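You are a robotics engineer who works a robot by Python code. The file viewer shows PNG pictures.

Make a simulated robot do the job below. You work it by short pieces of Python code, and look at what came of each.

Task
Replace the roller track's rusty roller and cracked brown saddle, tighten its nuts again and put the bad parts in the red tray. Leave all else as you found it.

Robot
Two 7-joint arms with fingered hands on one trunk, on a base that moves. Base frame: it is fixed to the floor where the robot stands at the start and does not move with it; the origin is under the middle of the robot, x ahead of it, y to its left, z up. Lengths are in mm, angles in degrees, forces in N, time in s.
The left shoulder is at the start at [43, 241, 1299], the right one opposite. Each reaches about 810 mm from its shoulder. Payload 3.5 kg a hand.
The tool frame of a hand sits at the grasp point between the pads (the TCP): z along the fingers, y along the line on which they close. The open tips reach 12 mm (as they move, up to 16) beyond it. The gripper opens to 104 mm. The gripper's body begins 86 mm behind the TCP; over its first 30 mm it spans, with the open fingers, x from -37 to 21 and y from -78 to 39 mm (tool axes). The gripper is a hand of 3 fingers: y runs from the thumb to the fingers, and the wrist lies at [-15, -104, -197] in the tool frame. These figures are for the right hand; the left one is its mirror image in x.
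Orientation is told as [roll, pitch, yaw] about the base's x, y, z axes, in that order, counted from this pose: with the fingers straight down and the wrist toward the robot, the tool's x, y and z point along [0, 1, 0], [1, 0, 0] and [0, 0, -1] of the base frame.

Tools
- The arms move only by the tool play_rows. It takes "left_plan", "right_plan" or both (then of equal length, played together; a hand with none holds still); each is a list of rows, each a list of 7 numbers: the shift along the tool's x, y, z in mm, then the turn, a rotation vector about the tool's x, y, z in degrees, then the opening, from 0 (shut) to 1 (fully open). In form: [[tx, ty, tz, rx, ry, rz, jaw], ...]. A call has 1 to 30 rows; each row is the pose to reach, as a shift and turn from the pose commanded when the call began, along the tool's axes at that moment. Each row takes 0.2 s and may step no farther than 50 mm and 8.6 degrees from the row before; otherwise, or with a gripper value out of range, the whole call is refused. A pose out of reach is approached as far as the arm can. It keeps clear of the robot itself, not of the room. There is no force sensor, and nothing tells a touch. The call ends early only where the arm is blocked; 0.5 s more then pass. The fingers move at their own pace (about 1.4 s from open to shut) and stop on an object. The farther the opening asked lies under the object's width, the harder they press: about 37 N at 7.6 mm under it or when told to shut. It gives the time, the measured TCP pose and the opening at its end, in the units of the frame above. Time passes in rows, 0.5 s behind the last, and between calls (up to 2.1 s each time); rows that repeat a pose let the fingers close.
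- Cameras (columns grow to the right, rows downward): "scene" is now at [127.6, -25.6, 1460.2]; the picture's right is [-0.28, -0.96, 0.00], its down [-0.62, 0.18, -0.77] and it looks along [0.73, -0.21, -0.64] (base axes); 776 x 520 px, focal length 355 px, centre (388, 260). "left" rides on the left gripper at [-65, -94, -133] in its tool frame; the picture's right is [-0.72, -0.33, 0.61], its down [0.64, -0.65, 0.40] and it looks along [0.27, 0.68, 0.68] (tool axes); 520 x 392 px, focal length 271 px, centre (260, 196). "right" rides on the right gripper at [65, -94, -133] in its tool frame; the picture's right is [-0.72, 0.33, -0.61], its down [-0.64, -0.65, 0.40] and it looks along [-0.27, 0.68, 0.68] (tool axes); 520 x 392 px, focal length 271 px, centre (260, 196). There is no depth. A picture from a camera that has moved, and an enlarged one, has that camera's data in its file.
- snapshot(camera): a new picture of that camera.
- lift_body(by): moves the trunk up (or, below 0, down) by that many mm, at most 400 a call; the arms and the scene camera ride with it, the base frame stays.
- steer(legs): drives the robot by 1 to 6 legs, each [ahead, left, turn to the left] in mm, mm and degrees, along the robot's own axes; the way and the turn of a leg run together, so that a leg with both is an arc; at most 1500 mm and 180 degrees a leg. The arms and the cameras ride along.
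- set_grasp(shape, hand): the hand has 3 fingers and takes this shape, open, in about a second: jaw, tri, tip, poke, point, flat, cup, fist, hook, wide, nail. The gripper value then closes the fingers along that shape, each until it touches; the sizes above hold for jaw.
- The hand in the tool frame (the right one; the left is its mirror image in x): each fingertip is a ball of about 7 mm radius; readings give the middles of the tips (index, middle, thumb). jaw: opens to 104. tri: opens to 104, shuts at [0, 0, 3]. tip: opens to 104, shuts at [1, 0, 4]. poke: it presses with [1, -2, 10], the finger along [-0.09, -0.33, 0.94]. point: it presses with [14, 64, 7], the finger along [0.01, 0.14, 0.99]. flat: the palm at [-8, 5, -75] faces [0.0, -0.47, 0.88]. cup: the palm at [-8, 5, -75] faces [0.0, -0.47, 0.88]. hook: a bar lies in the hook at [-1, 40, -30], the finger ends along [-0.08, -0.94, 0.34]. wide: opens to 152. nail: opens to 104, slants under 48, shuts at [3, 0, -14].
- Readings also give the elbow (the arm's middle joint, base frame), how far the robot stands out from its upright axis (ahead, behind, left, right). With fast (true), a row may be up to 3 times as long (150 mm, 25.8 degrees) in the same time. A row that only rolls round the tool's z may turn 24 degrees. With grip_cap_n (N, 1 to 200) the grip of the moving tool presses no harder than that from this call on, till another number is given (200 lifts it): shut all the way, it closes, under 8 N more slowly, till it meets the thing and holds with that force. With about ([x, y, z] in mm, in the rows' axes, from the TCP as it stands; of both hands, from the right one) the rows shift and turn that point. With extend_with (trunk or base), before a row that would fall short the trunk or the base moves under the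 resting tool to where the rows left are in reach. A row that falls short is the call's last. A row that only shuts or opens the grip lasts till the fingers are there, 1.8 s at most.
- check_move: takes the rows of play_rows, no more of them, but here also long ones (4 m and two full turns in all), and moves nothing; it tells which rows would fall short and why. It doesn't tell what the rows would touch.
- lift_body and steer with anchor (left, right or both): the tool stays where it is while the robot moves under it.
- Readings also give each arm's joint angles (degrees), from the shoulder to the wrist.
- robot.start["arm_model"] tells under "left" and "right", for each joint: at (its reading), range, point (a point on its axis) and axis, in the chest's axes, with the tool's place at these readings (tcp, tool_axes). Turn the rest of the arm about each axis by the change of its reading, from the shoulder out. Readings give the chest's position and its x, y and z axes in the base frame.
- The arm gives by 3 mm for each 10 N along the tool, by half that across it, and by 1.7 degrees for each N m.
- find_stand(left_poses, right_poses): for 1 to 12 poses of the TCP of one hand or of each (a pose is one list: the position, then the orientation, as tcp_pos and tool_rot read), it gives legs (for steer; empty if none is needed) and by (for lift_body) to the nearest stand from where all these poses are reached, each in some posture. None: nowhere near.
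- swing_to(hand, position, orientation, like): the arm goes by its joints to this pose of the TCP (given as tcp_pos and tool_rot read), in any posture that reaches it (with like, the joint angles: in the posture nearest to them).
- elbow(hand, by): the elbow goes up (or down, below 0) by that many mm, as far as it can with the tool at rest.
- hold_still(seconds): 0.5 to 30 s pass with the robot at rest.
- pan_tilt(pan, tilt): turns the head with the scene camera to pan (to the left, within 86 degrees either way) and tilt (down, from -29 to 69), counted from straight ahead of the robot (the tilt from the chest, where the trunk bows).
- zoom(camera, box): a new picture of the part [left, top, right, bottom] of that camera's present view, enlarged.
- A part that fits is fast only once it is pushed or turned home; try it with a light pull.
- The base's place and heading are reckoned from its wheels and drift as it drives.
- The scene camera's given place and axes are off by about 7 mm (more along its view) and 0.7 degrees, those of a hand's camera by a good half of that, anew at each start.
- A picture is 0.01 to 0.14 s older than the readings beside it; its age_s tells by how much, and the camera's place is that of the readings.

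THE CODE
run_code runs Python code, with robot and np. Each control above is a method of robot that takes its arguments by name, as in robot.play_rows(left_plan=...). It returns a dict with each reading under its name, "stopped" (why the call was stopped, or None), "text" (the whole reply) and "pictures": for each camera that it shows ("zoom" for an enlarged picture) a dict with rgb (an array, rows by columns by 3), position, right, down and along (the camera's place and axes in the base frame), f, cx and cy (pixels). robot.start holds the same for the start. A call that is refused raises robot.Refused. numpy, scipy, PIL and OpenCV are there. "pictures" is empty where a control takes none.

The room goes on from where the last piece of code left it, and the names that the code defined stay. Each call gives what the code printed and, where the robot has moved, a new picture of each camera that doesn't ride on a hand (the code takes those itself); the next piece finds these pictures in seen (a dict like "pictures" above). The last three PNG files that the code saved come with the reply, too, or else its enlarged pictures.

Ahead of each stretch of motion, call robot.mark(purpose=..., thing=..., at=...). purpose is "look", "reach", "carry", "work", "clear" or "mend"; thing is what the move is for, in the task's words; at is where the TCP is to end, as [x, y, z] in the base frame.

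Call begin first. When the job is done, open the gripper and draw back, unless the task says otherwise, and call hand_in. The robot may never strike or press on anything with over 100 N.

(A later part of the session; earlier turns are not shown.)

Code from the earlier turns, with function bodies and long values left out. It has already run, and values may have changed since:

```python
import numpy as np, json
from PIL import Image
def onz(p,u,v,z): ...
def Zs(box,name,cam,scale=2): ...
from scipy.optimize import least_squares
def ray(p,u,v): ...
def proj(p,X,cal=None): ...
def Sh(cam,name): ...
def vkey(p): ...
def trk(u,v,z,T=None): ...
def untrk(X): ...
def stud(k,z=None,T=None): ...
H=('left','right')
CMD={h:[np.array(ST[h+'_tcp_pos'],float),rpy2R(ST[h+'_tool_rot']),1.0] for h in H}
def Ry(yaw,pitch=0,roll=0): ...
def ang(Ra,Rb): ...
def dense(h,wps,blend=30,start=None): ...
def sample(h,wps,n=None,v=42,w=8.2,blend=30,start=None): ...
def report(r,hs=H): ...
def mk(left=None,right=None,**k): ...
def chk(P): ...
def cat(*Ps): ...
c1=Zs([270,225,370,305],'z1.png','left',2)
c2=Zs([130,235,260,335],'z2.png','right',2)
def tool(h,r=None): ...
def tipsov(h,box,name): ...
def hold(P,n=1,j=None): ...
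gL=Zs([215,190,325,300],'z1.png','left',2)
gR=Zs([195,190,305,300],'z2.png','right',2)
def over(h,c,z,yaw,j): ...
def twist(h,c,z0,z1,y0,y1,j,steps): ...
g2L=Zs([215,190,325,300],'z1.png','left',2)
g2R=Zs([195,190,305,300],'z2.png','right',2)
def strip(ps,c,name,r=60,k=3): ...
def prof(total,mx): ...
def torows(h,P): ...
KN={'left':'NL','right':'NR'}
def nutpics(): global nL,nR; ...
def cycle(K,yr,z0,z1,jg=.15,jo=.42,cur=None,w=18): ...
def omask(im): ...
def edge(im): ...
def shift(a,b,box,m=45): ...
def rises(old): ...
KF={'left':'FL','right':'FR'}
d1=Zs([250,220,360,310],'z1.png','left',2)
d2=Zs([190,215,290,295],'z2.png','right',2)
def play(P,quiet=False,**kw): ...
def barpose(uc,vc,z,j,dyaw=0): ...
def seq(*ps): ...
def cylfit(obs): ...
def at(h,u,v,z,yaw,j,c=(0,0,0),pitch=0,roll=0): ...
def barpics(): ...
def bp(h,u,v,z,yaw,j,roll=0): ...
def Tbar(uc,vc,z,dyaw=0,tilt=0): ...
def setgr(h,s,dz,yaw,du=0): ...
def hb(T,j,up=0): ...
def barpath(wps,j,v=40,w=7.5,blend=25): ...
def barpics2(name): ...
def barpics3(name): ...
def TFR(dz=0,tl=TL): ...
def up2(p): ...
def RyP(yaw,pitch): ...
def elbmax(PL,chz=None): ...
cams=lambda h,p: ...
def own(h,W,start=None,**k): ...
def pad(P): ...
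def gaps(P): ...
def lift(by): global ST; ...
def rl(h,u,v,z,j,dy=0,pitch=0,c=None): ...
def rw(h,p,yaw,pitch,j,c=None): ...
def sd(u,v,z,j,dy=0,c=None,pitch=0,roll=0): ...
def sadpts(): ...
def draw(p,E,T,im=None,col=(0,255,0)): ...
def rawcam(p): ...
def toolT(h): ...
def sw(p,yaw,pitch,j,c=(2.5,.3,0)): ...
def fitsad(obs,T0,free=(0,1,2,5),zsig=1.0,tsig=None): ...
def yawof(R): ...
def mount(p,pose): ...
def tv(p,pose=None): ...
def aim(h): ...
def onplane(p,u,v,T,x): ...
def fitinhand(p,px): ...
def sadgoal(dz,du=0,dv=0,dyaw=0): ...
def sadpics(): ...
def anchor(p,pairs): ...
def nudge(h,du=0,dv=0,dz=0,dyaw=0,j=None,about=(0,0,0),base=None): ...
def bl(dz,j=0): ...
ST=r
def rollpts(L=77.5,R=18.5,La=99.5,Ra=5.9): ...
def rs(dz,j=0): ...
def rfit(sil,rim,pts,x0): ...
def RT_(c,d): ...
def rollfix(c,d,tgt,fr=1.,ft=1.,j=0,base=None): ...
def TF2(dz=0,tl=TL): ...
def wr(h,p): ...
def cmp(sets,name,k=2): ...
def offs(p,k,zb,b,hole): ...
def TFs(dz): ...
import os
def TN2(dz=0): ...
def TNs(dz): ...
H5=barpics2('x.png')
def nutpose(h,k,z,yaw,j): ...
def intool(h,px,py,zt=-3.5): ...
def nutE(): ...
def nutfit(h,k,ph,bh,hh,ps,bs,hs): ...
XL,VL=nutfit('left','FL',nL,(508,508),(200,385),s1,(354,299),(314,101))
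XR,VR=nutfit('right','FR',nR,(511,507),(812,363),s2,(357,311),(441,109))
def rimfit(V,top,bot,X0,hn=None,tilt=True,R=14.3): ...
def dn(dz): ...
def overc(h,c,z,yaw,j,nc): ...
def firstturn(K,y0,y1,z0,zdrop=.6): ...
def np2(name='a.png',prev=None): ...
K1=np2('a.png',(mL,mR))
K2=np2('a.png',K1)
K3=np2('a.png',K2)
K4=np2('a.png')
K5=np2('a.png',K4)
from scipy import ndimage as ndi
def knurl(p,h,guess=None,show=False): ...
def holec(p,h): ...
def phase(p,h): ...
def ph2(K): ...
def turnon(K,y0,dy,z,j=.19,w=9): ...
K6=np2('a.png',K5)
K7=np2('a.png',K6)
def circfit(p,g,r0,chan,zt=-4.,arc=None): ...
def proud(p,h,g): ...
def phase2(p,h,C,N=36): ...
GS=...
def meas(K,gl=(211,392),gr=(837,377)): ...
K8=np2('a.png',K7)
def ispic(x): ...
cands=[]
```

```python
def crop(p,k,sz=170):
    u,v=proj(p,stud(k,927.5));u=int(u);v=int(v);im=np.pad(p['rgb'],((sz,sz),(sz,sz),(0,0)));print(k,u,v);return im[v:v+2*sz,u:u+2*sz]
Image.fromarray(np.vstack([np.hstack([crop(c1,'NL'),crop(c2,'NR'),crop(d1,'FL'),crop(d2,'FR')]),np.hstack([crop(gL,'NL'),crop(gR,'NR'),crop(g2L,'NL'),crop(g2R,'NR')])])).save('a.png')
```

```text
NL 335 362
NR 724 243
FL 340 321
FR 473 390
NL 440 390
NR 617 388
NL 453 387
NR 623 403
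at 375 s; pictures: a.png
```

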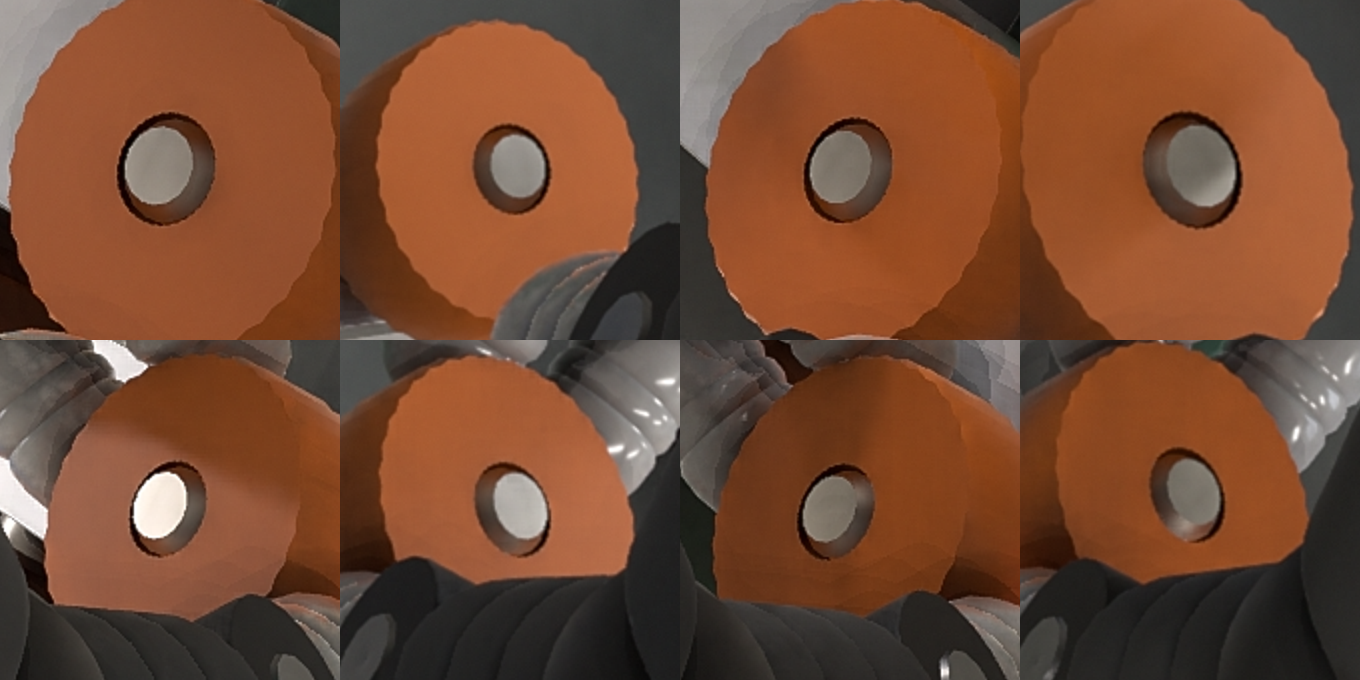

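```python
def proud2(p,k,g):
    zt=927.4-( p['position'][2]-133.)   # nut top in the (upright) tool frame
    C,r=circfit(p,g,4.2,'hue',zt=-zt);q=tv(p);g2=proj(q,C+[0,0,-1.1]);D,r2=circfit(p,g2,3.0,'lum',zt=-zt);e=(D-C)[:2];w=(C-q['position']);w=w[:2]/w[2]
    return round(float(r),2),round(float(r2),2),round(float(e@w/(w@w)),3)
for nm,p,k,g in(('c1',c1,'NL',(335-3,362-1)),('c2',c2,'NR',(724+2,243-1)),('d1',d1,'FL',(340-2,321)),('d2',d2,'FR',(473+3,390)),('gL',gL,'NL',(440-1,390-1)),('gR',gR,'NR',(617+3,388)),('g2L',g2L,'NL',(453-14,387+2)),('g2R',g2R,'NR',(623-3,403-15))):
    print(nm,k,proud2(p,k,g))
```

```text
c1 NL (4.3, 2.99, 1.143)
c2 NR (4.27, 3.04, 1.227)
d1 FL (4.3, 3.0, 1.136)
d2 FR (4.3, 3.03, 1.228)
gL NL (4.31, 3.03, 1.131)
gR NR (4.31, 3.05, 1.093)
g2L NL (4.29, 3.01, 0.912)
g2R NR (4.29, 3.05, 0.934)
at 375 s; pictures: none, as the robot has not moved
```

```python
YT2={'left':(-62,-97),'right':(-23,-58)}
P=cycle(KF,YT2,923.8,923.7,jg=.19,cur={'left':-107,'right':-68},w=9)
ig=[i for i,p in enumerate(P['left']) if p[2]==.19][0]
r=play({h:P[h][:ig+1] for h in H},quiet=True)
K9=np2('a.png');meas(K9);print(ST['left_fingertips'],ST['right_fingertips'])
r=play({h:P[h][ig+1:] for h in H})
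print(ST['left_fingertips'],ST['right_fingertips'])
K10=np2('a.png',K9);meas(K10)
```

```text
('left', 4.32, 3.0, 'proud', 1.231, 'phase', [36.5, 0.102, -1.9])
('right', 4.32, 3.05, 'proud', 1.199, 'phase', [35.5, 0.092, -4.7])
[[-5.1, 15.9, 3.9], [11.6, 17.8, 3.9], [-0.8, -18.1, 1.6]] [[6.9, 17.8, 3.7], [-10.3, 18.0, 4.4], [1.3, -18.4, 3.0]]
left pos [759.4 -23.1 923. ] rot [-0.2, 0.2, -96.4] w 23.1 | err [ 0.4  0.8 -1.8] [0.2 0.2 0.6] elb [564.3, 227.1, 1203.3] q [75.2, 21.7, -92.0, 59.4, 115.9, -57.6, -72.6]
right pos [ 791.2 -355.5  922.9] rot [0.4, -0.1, -57.9] w 22.7 | err [ 3.6  1.2 -1.6] [ 0.1 -0.4  0.1] elb [529.1, -473.8, 1164.6] q [63.4, 31.2, -77.5, 83.4, 29.8, -95.4, 109.3]
t 380.2 stopped None chest [268.7, -100.2, 1299.9]
[[-6.0, 17.2, 2.5], [11.6, 17.8, 3.9], [-5.5, -18.2, 2.1]] [[7.0, 14.8, 4.0], [-11.1, 18.9, 3.0], [-2.1, -19.9, 1.4]]
('left', 4.33, 3.0, 'proud', 1.262, 'phase', [36.0, 0.09, 0.5])
('right', 4.33, 3.08, 'proud', 1.257, 'phase', [37.0, 0.07, -1.7])
at 380 s; pictures: scene, a.png
```

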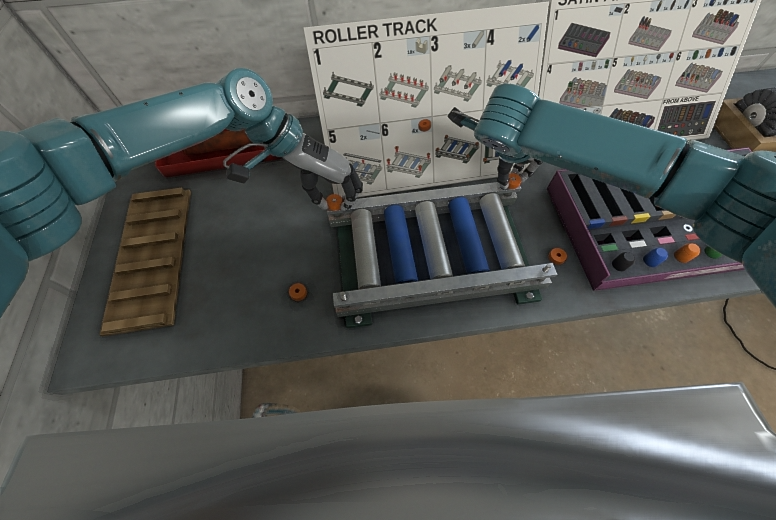

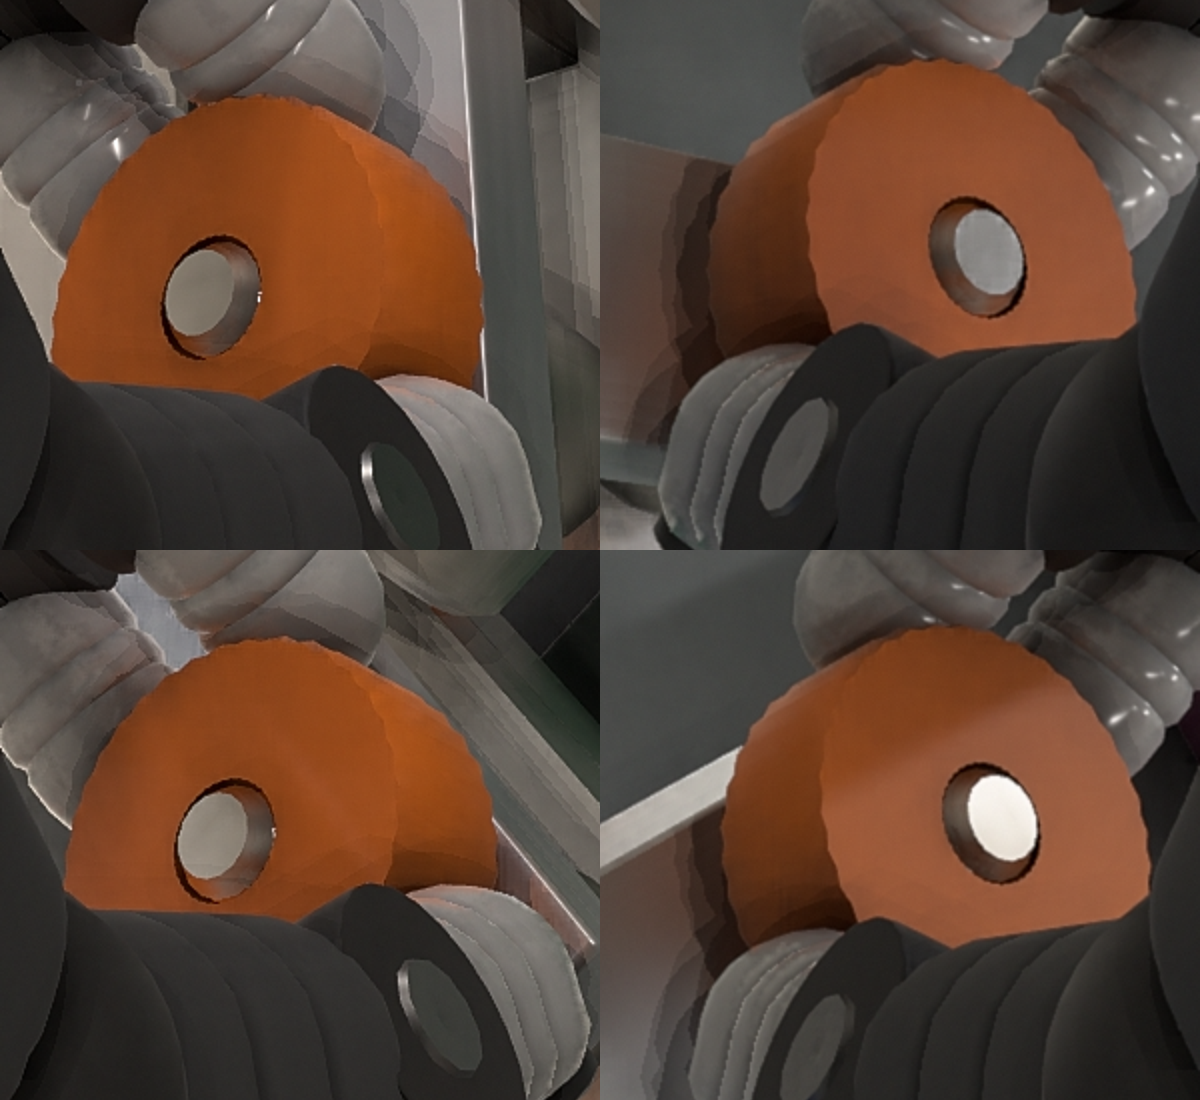

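```python
op={h:[CMD[h][0],CMD[h][1],.42] for h in H}
YLn,YRn=0,15
Lw=[nudge('left',dz=32,j=.42),at('left',15,225,950,-40,.42),nutpose('left','NL',915,YLn,.42),nutpose('left','NL',872,YLn,.42)]
Rw=[nudge('right',dz=32,j=.42),at('right',15,-205,957,-15,.42),nutpose('right','NR',940,YRn,.42),nutpose('right','NR',872,YRn,.42)]
n=max(sample('left',Lw,start=op['left'],v=38,blend=20),sample('right',Rw,start=op['right'],v=38,blend=20))
P={'left':sample('left',Lw,n,start=op['left'],v=38,blend=20)+[nutpose('left','NL',863.5,YLn,.42)],'right':sample('right',Rw,n,start=op['right'],v=38,blend=20)+[nutpose('right','NR',863.5,YRn,.42)]}
print(elbmax(P['left']));chk(P)
for h in H: print(h,[untrk(p[0]).round().astype(int).tolist() for p in P[h]])
robot.mark(purpose='clear',thing='far nuts',at=[float(x) for x in Lw[0][0]])
r=play(seq(op),quiet=True)
K11=np2('b.png');meas(K11)
robot.mark(purpose='reach',thing='near nuts',at=[float(x) for x in P['left'][-1][0]])
r=play(P);nutpics()
```

```text
[232, 261, 284, 302, 317, 330, 339, 346, 350, 351, 349, 345, 338, 331, 328, 327]
16 rows: every row is in reach
left fingertips at the last pose, as now bent (base frame): [[631.0, 40.0, 861.0], [631.0, 57.0, 861.0], [596.0, 41.0, 862.0]]
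right fingertips at the last pose, as now bent (base frame): [[663.0, -416.0, 859.0], [671.0, -432.0, 860.0], [632.0, -433.0, 861.0]]
left [[89, 169, 944], [80, 176, 955], [69, 183, 955], [59, 191, 954], [49, 198, 954], [39, 206, 953], [29, 214, 952], [18, 221, 950], [7, 227, 946], [-6, 232, 940], [-18, 236, 934], [-31, 241, 927], [-43, 246, 918], [-51, 248, 889], [-51, 248, 873], [-51, 248, 865]]
right [[94, -166, 941], [84, -170, 956], [72, -176, 957], [60, -182, 957], [48, -188, 957], [36, -194, 957], [24, -200, 957], [12, -206, 956], [-1, -210, 954], [-15, -215, 950], [-28, -219, 946], [-42, -224, 940], [-50, -226, 916], [-50, -226, 886], [-50, -226, 873], [-50, -226, 864]]
('left', 4.31, 3.0, 'proud', 1.134, 'phase', [36.0, 0.104, -0.6])
('right', 4.33, 3.08, 'proud', 1.183, 'phase', [36.0, 0.117, -2.0])
left pos [615.1  45.8 863.9] rot [-0.2, -0.3, -0.1] w 44.5 | err [ 1.8  0.3 -0.7] [-0.2 -0.3 -0.1] elb [476.5, 323.2, 1150.0] q [57.4, 42.7, -102.5, 121.5, 7.9, -76.8, 97.4]
right pos [ 648.8 -427.3  864. ] rot [-0.2, -0.1, 15.0] w 43.5 | err [-0.3  0.1 -0.3] [-0.2 -0.1 -0. ] elb [375.9, -619.6, 1214.7] q [50.4, 72.0, -88.5, 110.5, 23.3, -31.7, 59.1]
t 385.4 stopped None chest [269.2, -99.4, 1299.6]
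at 385 s; pictures: scene, b.png, n.png
```

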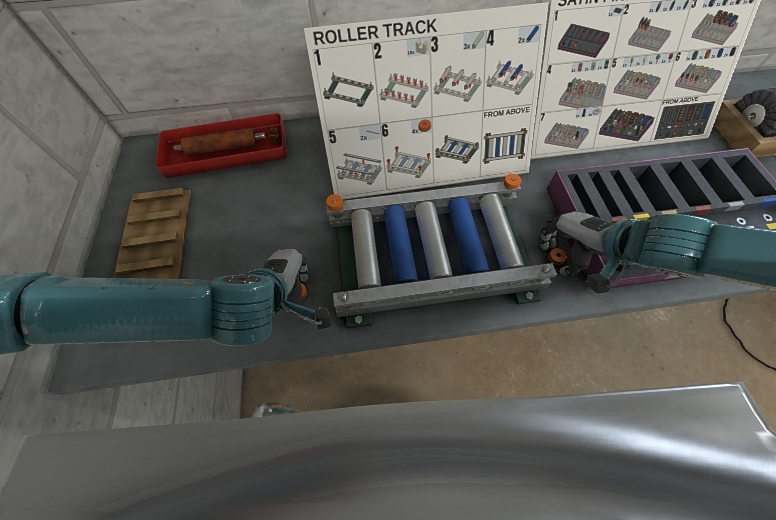

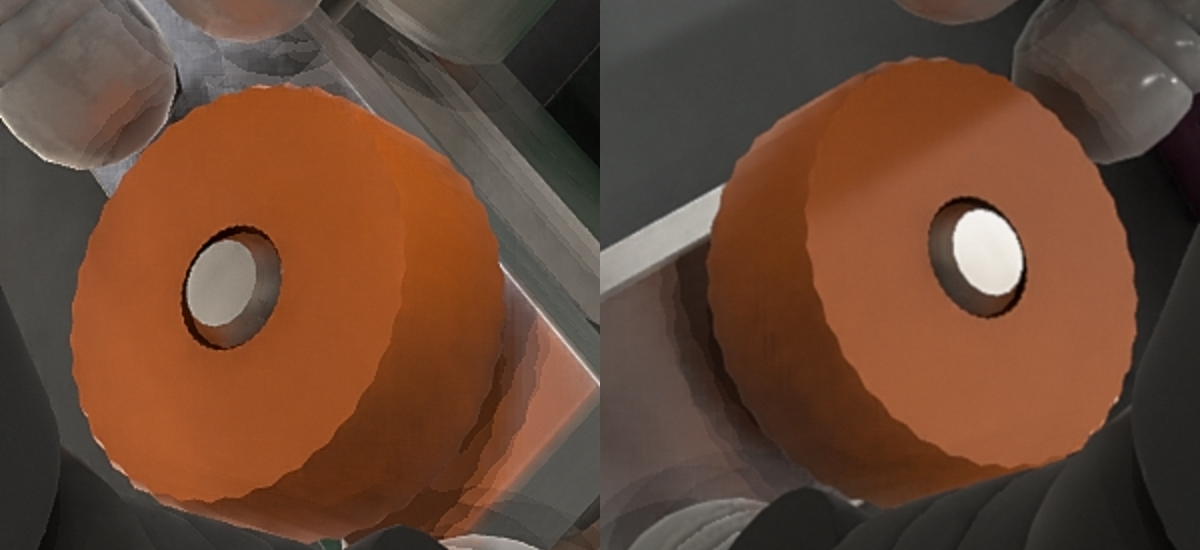

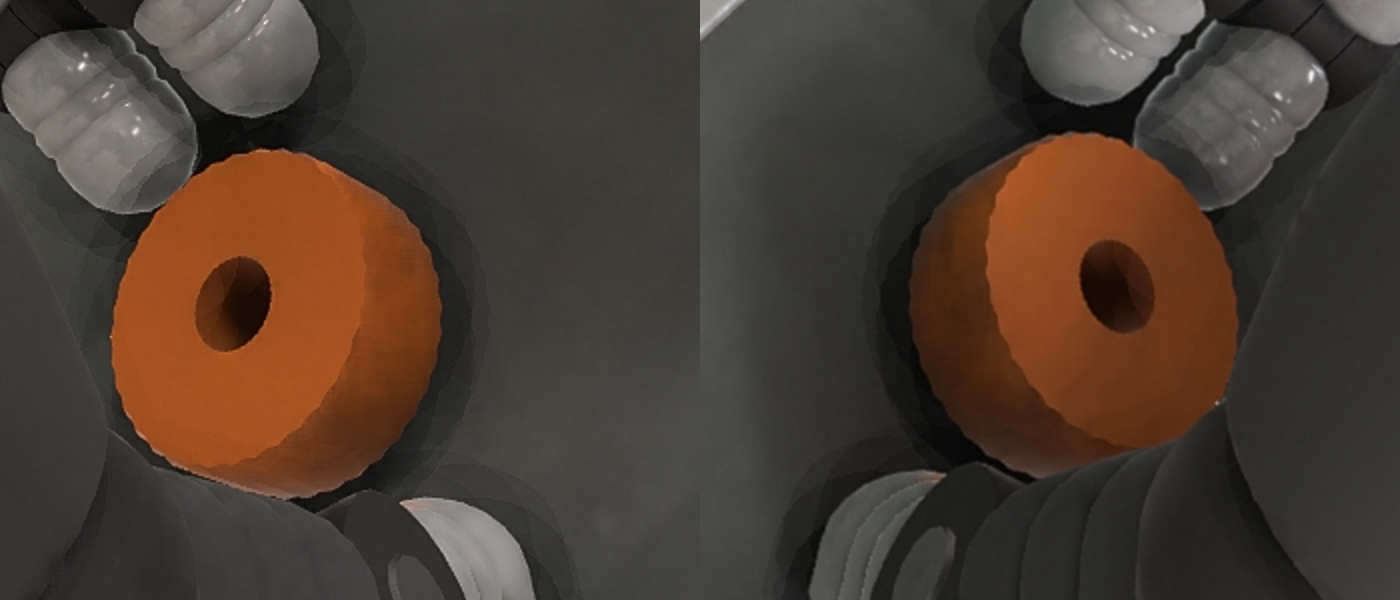

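```python
print(intool('left',233,304),intool('right',1117,286))
sh={h:[CMD[h][0],CMD[h][1],.15] for h in H}
Lw=[nutpose('left','NL',940,5,.15),over('left',stud('NL'),958,18,.15),over('left',stud('NL'),944,20,.15)]
Rw=[nutpose('right','NR',935,25,.15),nutpose('right','NR',952,60,.15),over('right',stud('NR'),956,138,.15),over('right',stud('NR'),944,145,.15)]
Rr=own('right',Rw,start=sh['right'],v=30,w=14,blend=14);Lr=sample('left',Lw,len(Rr),start=sh['left'],v=30,blend=18)
P={'left':[sh['left']]+Lr,'right':[sh['right']]+Rr};chk(P);print(elbmax(P['left']))
for h in H: print(h,[untrk(p[0]).round().astype(int).tolist() for p in P[h]])
robot.mark(purpose='carry',thing='near nuts',at=[float(x) for x in over('left',stud('NL'),929,20,.15)[0]])
try: r=play(P,grip_cap_n=16)
except robot.Refused as e:
    print('refused',e);Rr=own('right',Rw,start=sh['right'],v=30,w=8.3,blend=14);Lr=sample('left',Lw,len(Rr),start=sh['left'],v=30,blend=18)
    r=play({'left':[sh['left']]+Lr,'right':[sh['right']]+Rr},grip_cap_n=16)
print(ST['left_fingertips'],ST['right_fingertips'])
nL=Zs([235,205,345,290],'a.png','left',2);nR=Zs([175,205,285,290],'b.png','right',2)
s1=Zs([324,280,360,316],'z1.png','scene',1);s2=Zs([532,250,568,286],'z2.png','scene',1)
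Image.fromarray(np.hstack([s1['rgb'],s2['rgb']])).save('c.png');os.remove('z1.png');os.remove('z2.png')
```

```text
[ 3.2  0.6 -3.5] [-4.2  1.9 -3.5]
13 rows: every row is in reach
left fingertips at the last pose, as now bent (base frame): [[606.0, -37.0, 940.0], [600.0, -21.0, 940.0], [549.0, -52.0, 941.0]]
right fingertips at the last pose, as now bent (base frame): [[574.0, -363.0, 940.0], [583.0, -349.0, 940.0], [624.0, -392.0, 941.0]]
[327, 328, 329, 329, 329, 325, 309, 291, 272, 251, 231, 212, 211]
left [[-51, 248, 865], [-51, 248, 874], [-51, 248, 890], [-51, 248, 906], [-51, 248, 922], [-52, 244, 937], [-59, 232, 944], [-66, 218, 948], [-73, 204, 950], [-80, 190, 954], [-88, 176, 956], [-94, 164, 952], [-94, 164, 945]]
right [[-50, -226, 864], [-50, -226, 880], [-50, -226, 910], [-50, -227, 936], [-50, -227, 945], [-52, -226, 950], [-57, -220, 953], [-65, -210, 954], [-72, -200, 955], [-80, -190, 955], [-88, -180, 956], [-95, -172, 954], [-95, -171, 945]]
refused row 5 steps farther than a row can; nothing moved
left pos [577.5 -41.9 942.9] rot [0.1, -0.4, 19.8] w 23.0 | err [ 0.9  0.2 -2.2] [ 0.2 -0.3 -0.2] elb [533.5, 211.7, 1137.3] q [60.7, 18.8, -96.9, 125.5, 22.3, -115.2, 118.4]
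right pos [ 600.4 -374.8  944.1] rot [0.0, 0.1, 144.9] w 21.9 | err [ 0.6  1.2 -0.7] [-0.1 -0.1 -0.1] elb [474.2, -569.2, 1230.4] q [73.5, 54.6, -91.6, 92.4, 112.8, -84.8, -112.2]
t 390.4 stopped None chest [269.1, -99.5, 1300.1]
[[-6.7, 15.9, 2.9], [11.5, 18.0, 3.0], [0.3, -17.7, 1.8]] [[5.3, 15.0, 3.8], [-10.9, 18.0, 3.2], [0.1, -19.8, 3.7]]
at 390 s; pictures: scene, a.png, b.png, c.png
```

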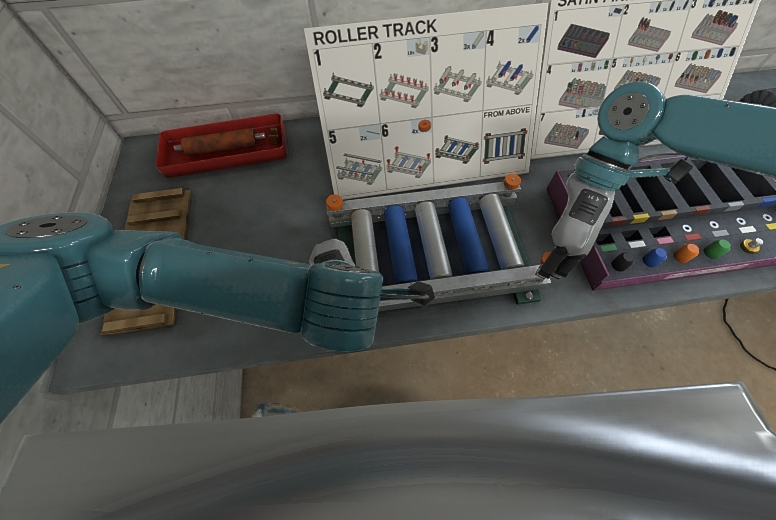

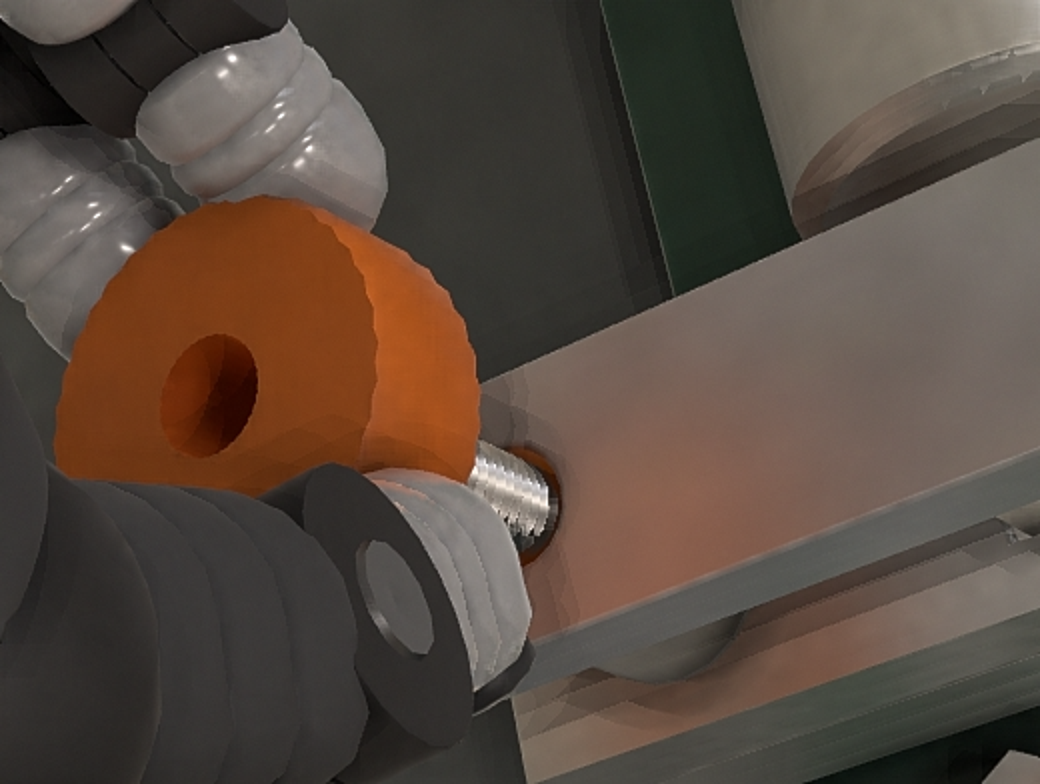

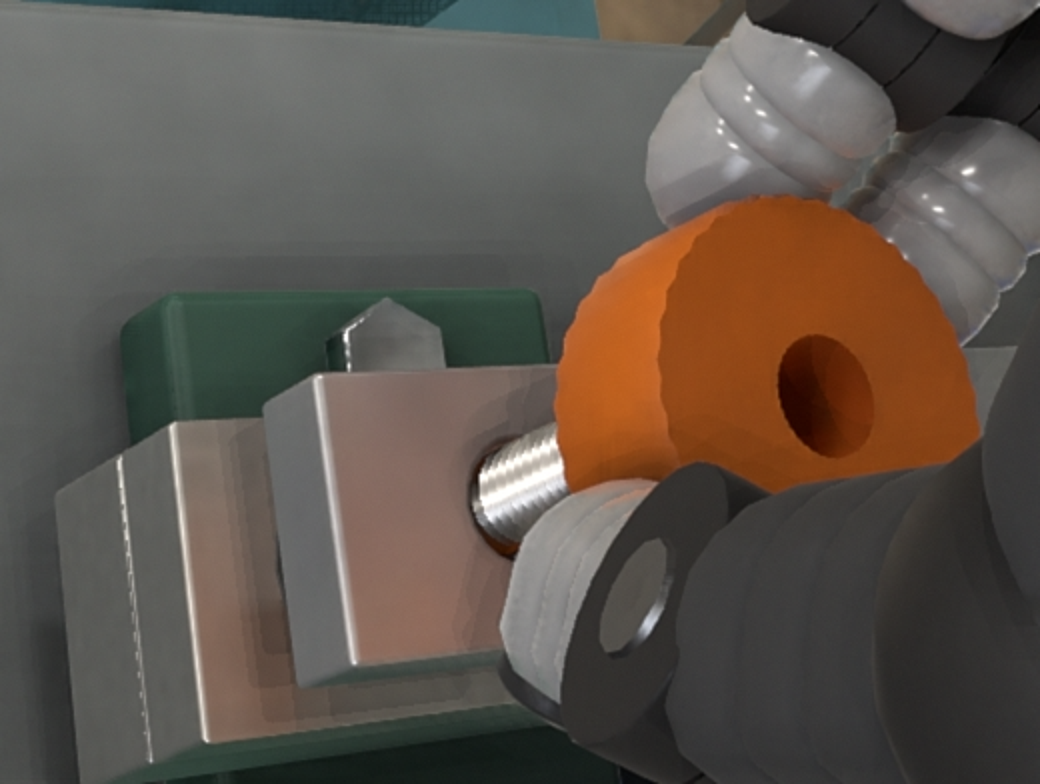

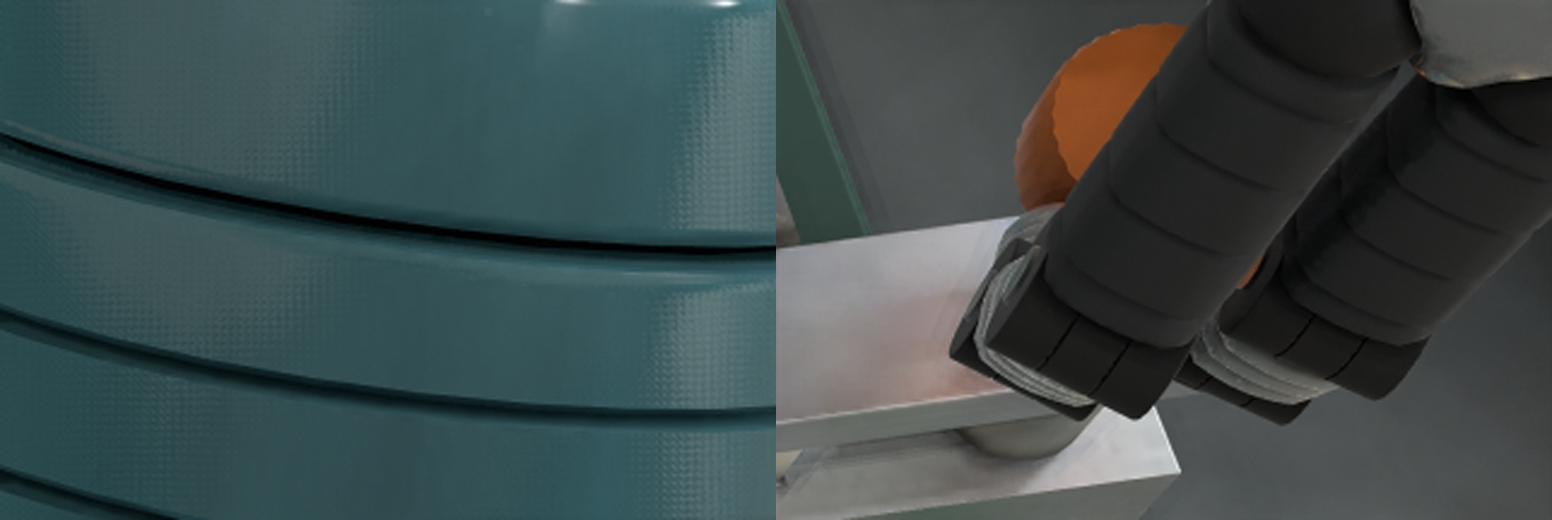

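```python
def rimsize(p,h,g,zt):
    C,r=circfit(p,g,4.3,'hue',zt=zt);q=tv(p);im=p['rgb'].astype(float);o=ndi.gaussian_filter((im[...,0]-im[...,2])/(im.sum(-1)+30),1)
    A=np.radians(np.arange(-10,125,.5)) if h=='left' else np.radians(np.arange(55,190,.5))
    rr=np.arange(13,16,.02);X=C+np.stack([np.outer(np.cos(A),rr),np.outer(np.sin(A),rr),np.zeros((len(A),len(rr)))],-1)
    uv=proj(q,X);v=ndi.map_coordinates(o,[uv[...,1]-.5,uv[...,0]-.5],order=1);g_=np.clip(-np.gradient(v,axis=1),0,None)**3;rad=(g_*rr).sum(1)/g_.sum(1)
    return C.round(2),round(r,3),[round(float(x.mean()),2) for x in np.array_split(rad,5)]
fL=dict(VL[0]);fL['cam']='left';fR=dict(VR[0]);fR['cam']='right'
print(rimsize(fL,'left',(200,385),-6.1));print(rimsize(nL,'left',(210,396),-6.1))
print(rimsize(fR,'right',(812,363),-5.1));print(rimsize(nR,'right',(826,396),-5.1))
for h,k,p,b,g,zt in(('left','NL',nL,(516,505),(210,396),6.1),('right','NR',nR,(516,495),(826,396),5.1)):
    qa=anchor(tv(p,aim(h)),[(stud(k,912),np.array(b,float))]);X=onz(qa,*g,aim(h)[0][2]+zt);print(k,untrk(X)-untrk(stud(k,912)))
    q0=tv(p,aim(h));X=onz(q0,*g,aim(h)[0][2]+zt);print(' unanchored',untrk(X)-untrk(stud(k,912)),proj(q0,stud(k,912)))
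oL=Sh('left','a.png');oR=Sh('right','b.png')
```

```text
(array([ 3.58, -0.11, -6.1 ]), np.float64(4.213), [14.18, 13.69, 13.67, 13.89, 14.09])
(array([ 3.12, -1.23, -6.1 ]), np.float64(4.145), [14.18, 13.76, 13.68, 13.79, 13.87])
(array([-2.22, -0.27, -5.1 ]), np.float64(4.273), [14.07, 13.97, 13.8, 13.97, 14.23])
(array([-4.17, -1.73, -5.1 ]), np.float64(4.274), [14.34, 14.06, 13.93, 13.74, 14.53])
anchor [-0.48  0.07] [0. 0.]
NL [-1.8  0.6 38.1]
 unanchored [-2.6 -0.6 38.1] [502.73458894 501.44999951]
anchor [ 1.29 -1.1 ] [ 0. -0.]
NR [ 2.3  1.6 37.1]
 unanchored [ 3.  -1.1 37.1] [539.2065536  484.81199557]
at 390 s; pictures: a.png, b.png
```

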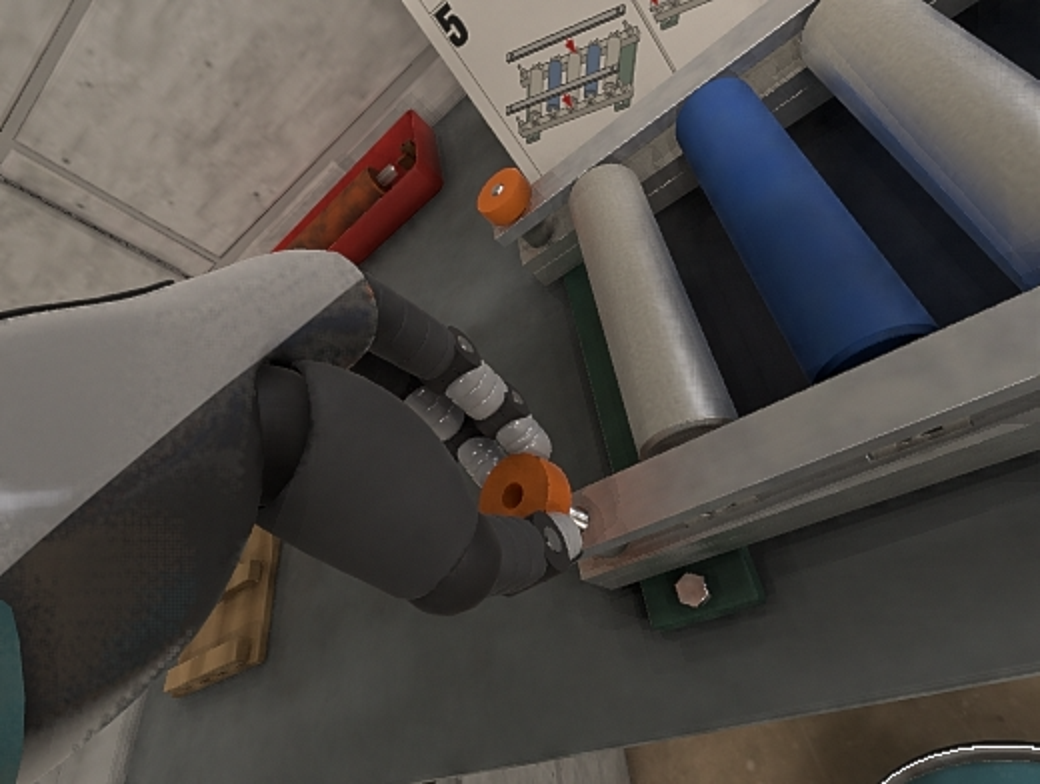

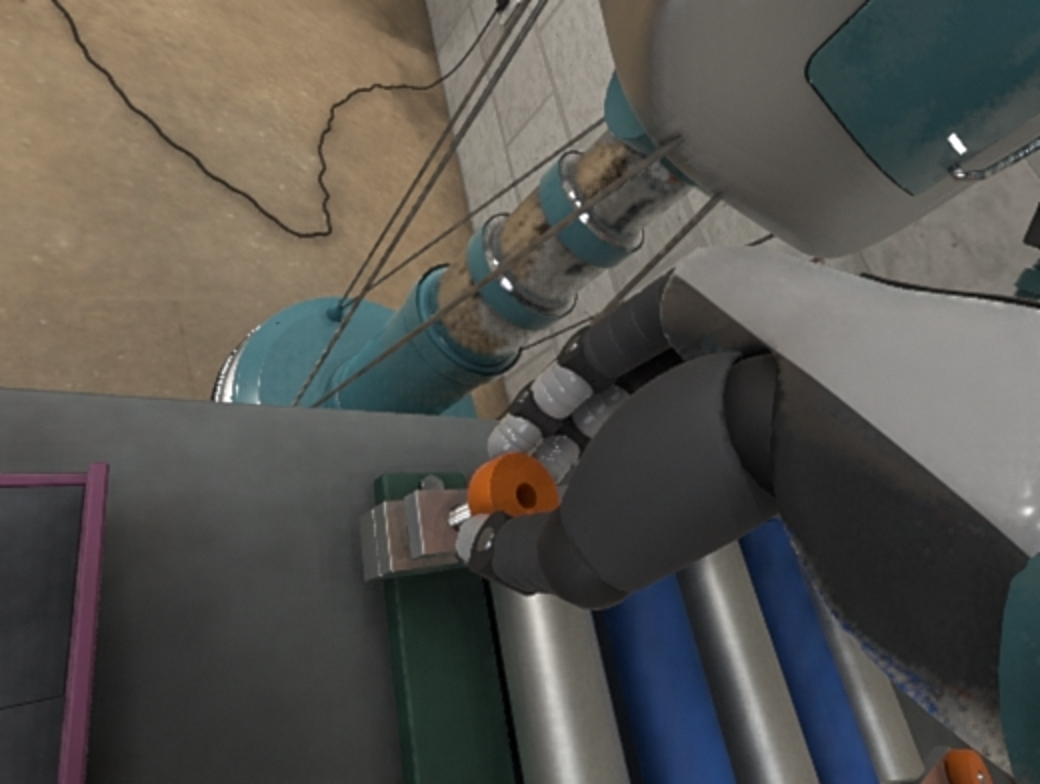

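```python
h5=anchor(H5[3],[(stud('NR',928.5),np.array([477,209.]))]);o_,d_=ray(h5,507,423);Cn=o_+d_*(887.2-o_[2])/d_[2]
s2a=anchor(s2,[(Cn,np.array([404,473.]))])
qL=anchor(tv(nL,aim('left')),[(stud('NL',912),np.array([516,505.]))]);qR=anchor(tv(nR,aim('right')),[(stud('NR',912),np.array([516,495.]))])
X0=onz(qL,210,396,aim('left')[0][2]+6.1)
Xf,n=rimfit([(qL,210,396)],[(qL,260,196),(qL,55,440),(qL,377,335),(qL,105,285)],[(qL,481,395),(qL,445,295)],X0,hn=12.15,R=14.15);print('NL bottom',untrk(Xf-15.5*n)-untrk(stud('NL',912)),'top',untrk(Xf)-untrk(stud('NL',912)))
X0=onz(qR,826,396,aim('right')[0][2]+5.1)
Xf,n=rimfit([(qR,826,396),(qR,826,396)],[(qR,785,195),(qR,978,425),(qR,659,345),(qR,925,285),(s2a,385,23),(s2a,278,105),(s2a,305,47),(s2a,295,172)],[(qR,555,405),(qR,582,303),(s2a,239,165),(s2a,248,207)],X0,hn=12.15);print('NR bottom',untrk(Xf-15.5*n)-untrk(stud('NR',912)),'top',untrk(Xf)-untrk(stud('NR',912)))
print(proj(s2a,stud('NR',912)))
```

```text
anchor [-0.05 -0.  ] [-0.  0.]
anchor [-0.24 -0.15] [-0.  0.]
anchor [-0.48  0.07] [0. 0.]
anchor [ 1.29 -1.1 ] [ 0. -0.]
[ 0.07  0.12 -0.07 -0.96 -0.22 12.  ] [-0.   0.1  0.1  0.  -0.1 -0.   0.1 -0.2 -0.2]
NL bottom [-1.6  0.5 22.5] top [-1.7  0.8 38. ]
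[-0.26  0.69 -0.81 -0.76  1.21 12.  ] [-0.  -0.  -0.  -0.  -0.  -0.   0.4  0.2  0.1 -0.1  0.1  0.1  0.5  0.1
  0.2  0.4  0.1 -0. ]
NR bottom [ 1.7  2.1 20.8] top [ 2.   2.3 36.3]
[315.17578312 300.86953632]
at 390 s; pictures: none, as the robot has not moved
```

```python
bL=nudge('left',1.6,-.5,0);bR=nudge('right',-1.9,-1.9,0)
def dn(a,b): return {'left':nudge('left',dz=-a,base=bL),'right':nudge('right',dz=-b,base=bR)}
r=play(seq(dn(1.5,.8),dn(4.5,3.3),dn(7.5,6.3),dn(11,9.8)))
print(ST['left_fingertips'],ST['right_fingertips'])
M1=np2('a.png',(nL,nR))
```

```text
left pos [578.4 -42.8 933.7] rot [0.1, -0.1, 19.7] w 21.5 | err [ 0.2 -0.3 -0.4] [ 0.1 -0.1 -0.3] elb [533.0, 211.2, 1136.6] q [60.7, 18.6, -98.3, 123.9, 21.7, -113.3, 118.9]
right pos [ 598.4 -376.6  932.9] rot [0.0, 0.2, 144.8] w 23.0 | err [ 0.4  1.4 -2.1] [-0.1 -0.2 -0.2] elb [471.5, -572.3, 1227.1] q [72.4, 54.5, -91.7, 91.6, 112.2, -83.9, -113.1]
t 391.7 stopped None chest [268.8, -99.4, 1299.8]
[[-7.5, 15.4, 4.5], [11.5, 18.0, 3.0], [-0.3, -17.9, 2.8]] [[5.3, 16.1, 3.8], [-10.9, 18.0, 3.2], [0.3, -18.6, 1.4]]
at 392 s; pictures: scene, a.png
```

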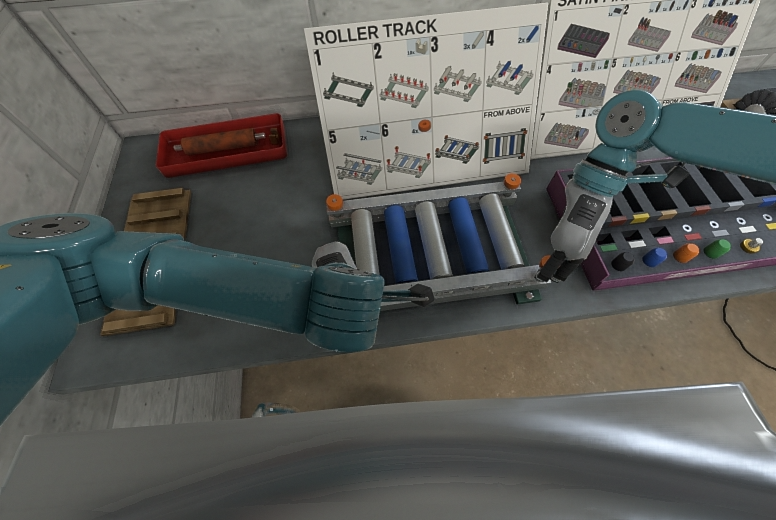

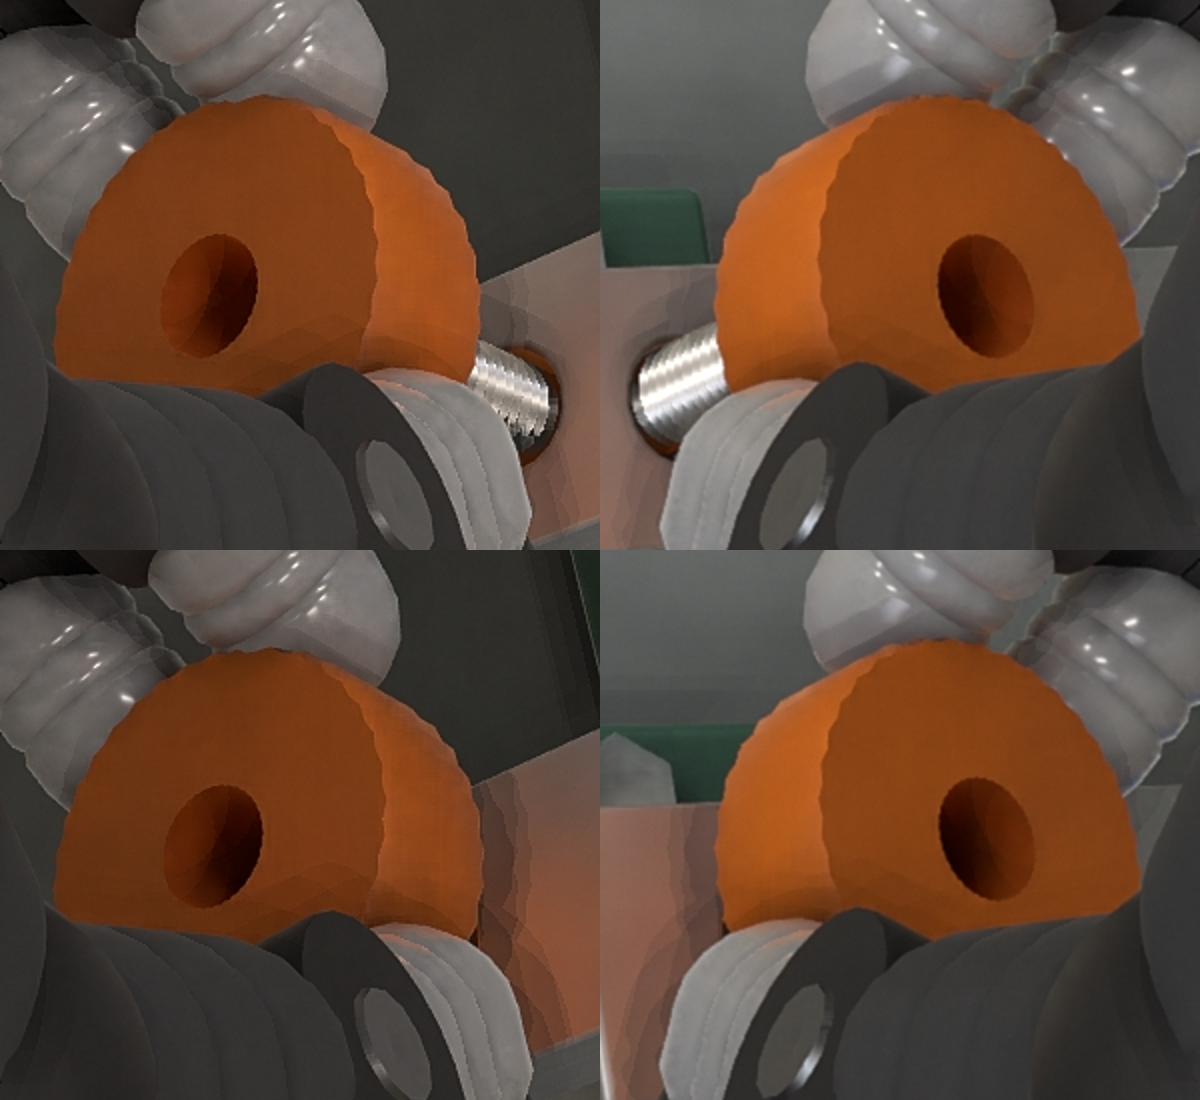

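```python
P=firstturn(KN,{'left':20,'right':145},{'left':-155,'right':-33},{'left':925.8,'right':926.8})
robot.mark(purpose='work',thing='near nuts',at=[float(x) for x in P['left'][-1][0]])
r=play(P);print(ST['left_fingertips'],ST['right_fingertips'])
M2=np2('a.png',K1)
```

```text
left axis in tool [ 3.92 -0.2   0.  ]
right axis in tool [-5.67  0.93  0.  ]
left pos [576.  -33.2 927.2] rot [-0.2, -0.2, -154.8] w 21.5 | err [0.3 2.4 0.9] [0.1 0.3 0.2] elb [548.2, 240.4, 1182.6] q [69.8, 24.4, -90.4, 90.0, 105.9, -80.5, -93.8]
right pos [ 604.5 -368.   928. ] rot [0.0, -0.2, -33.1] w 23.2 | err [2.5 0.6 1. ] [-0.1 -0.2 -0.1] elb [401.9, -580.9, 1153.3] q [38.7, 57.7, -71.4, 133.8, 13.8, -97.1, 103.5]
t 396.8 stopped None chest [268.9, -99.0, 1299.8]
[[-7.5, 15.4, 4.5], [9.9, 18.2, 3.2], [-1.2, -17.5, 2.4]] [[4.6, 14.9, 2.5], [-10.6, 17.1, 3.1], [1.3, -18.2, 1.7]]
at 397 s; pictures: scene, a.png
```

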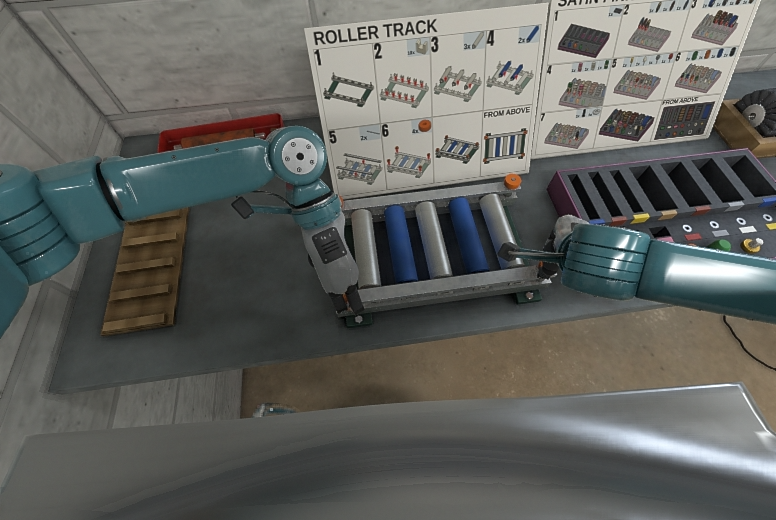

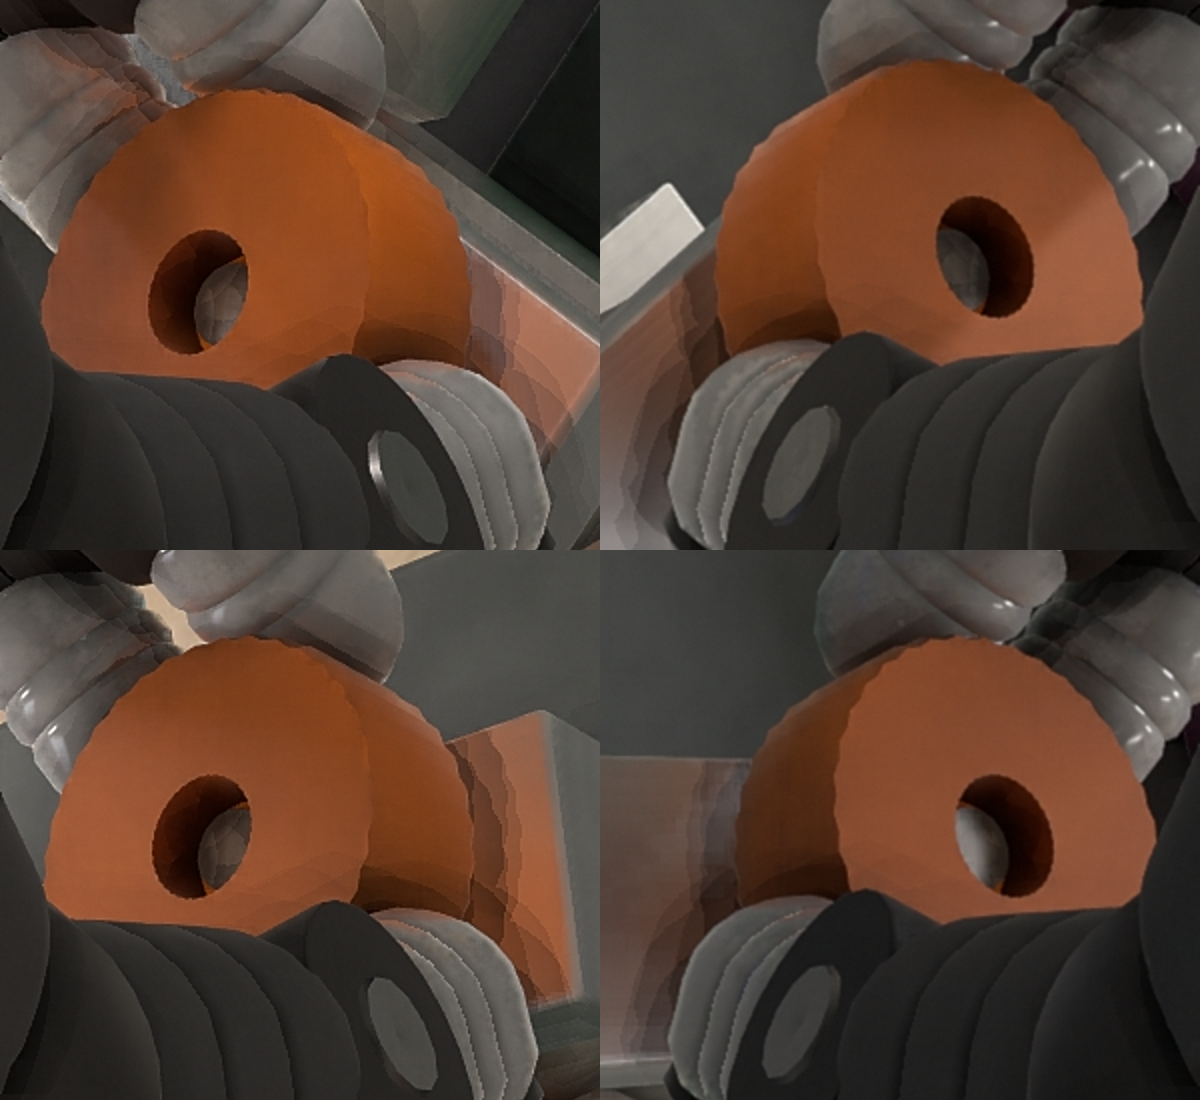

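```python
YRN={'left':(20,-155),'right':(145,-33)}
z=928.6
for i in range(2):
    r=play(cycle(KN,YRN,z,z-1.0),quiet=i==0);z-=.6
print(ST['left_fingertips'],ST['right_fingertips'])
M3=np2('a.png',K2)
```

```text
left pos [574.  -33.2 927.2] rot [-0.2, -0.1, -155.0] w 21.2 | err [-2.5  2.5 -0.9] [ 0.1  0.2 -0. ] elb [539.2, 237.0, 1159.6] q [63.1, 24.0, -81.1, 90.5, 99.3, -86.9, -92.0]
right pos [ 602.2 -368.8  927.2] rot [0.3, -0.5, -33.0] w 24.0 | err [ 1.   0.9 -0.6] [-0.  -0.6  0. ] elb [376.6, -571.7, 1121.8] q [25.6, 54.5, -56.9, 134.2, 9.2, -98.8, 95.6]
t 411.9 stopped None chest [267.6, -100.2, 1299.5]
[[-6.3, 16.4, 3.0], [11.8, 17.3, 4.7], [-0.3, -17.6, 1.9]] [[7.6, 16.1, 3.4], [-11.1, 19.6, 2.8], [-1.7, -16.7, 0.8]]
at 412 s; pictures: scene, a.png
```

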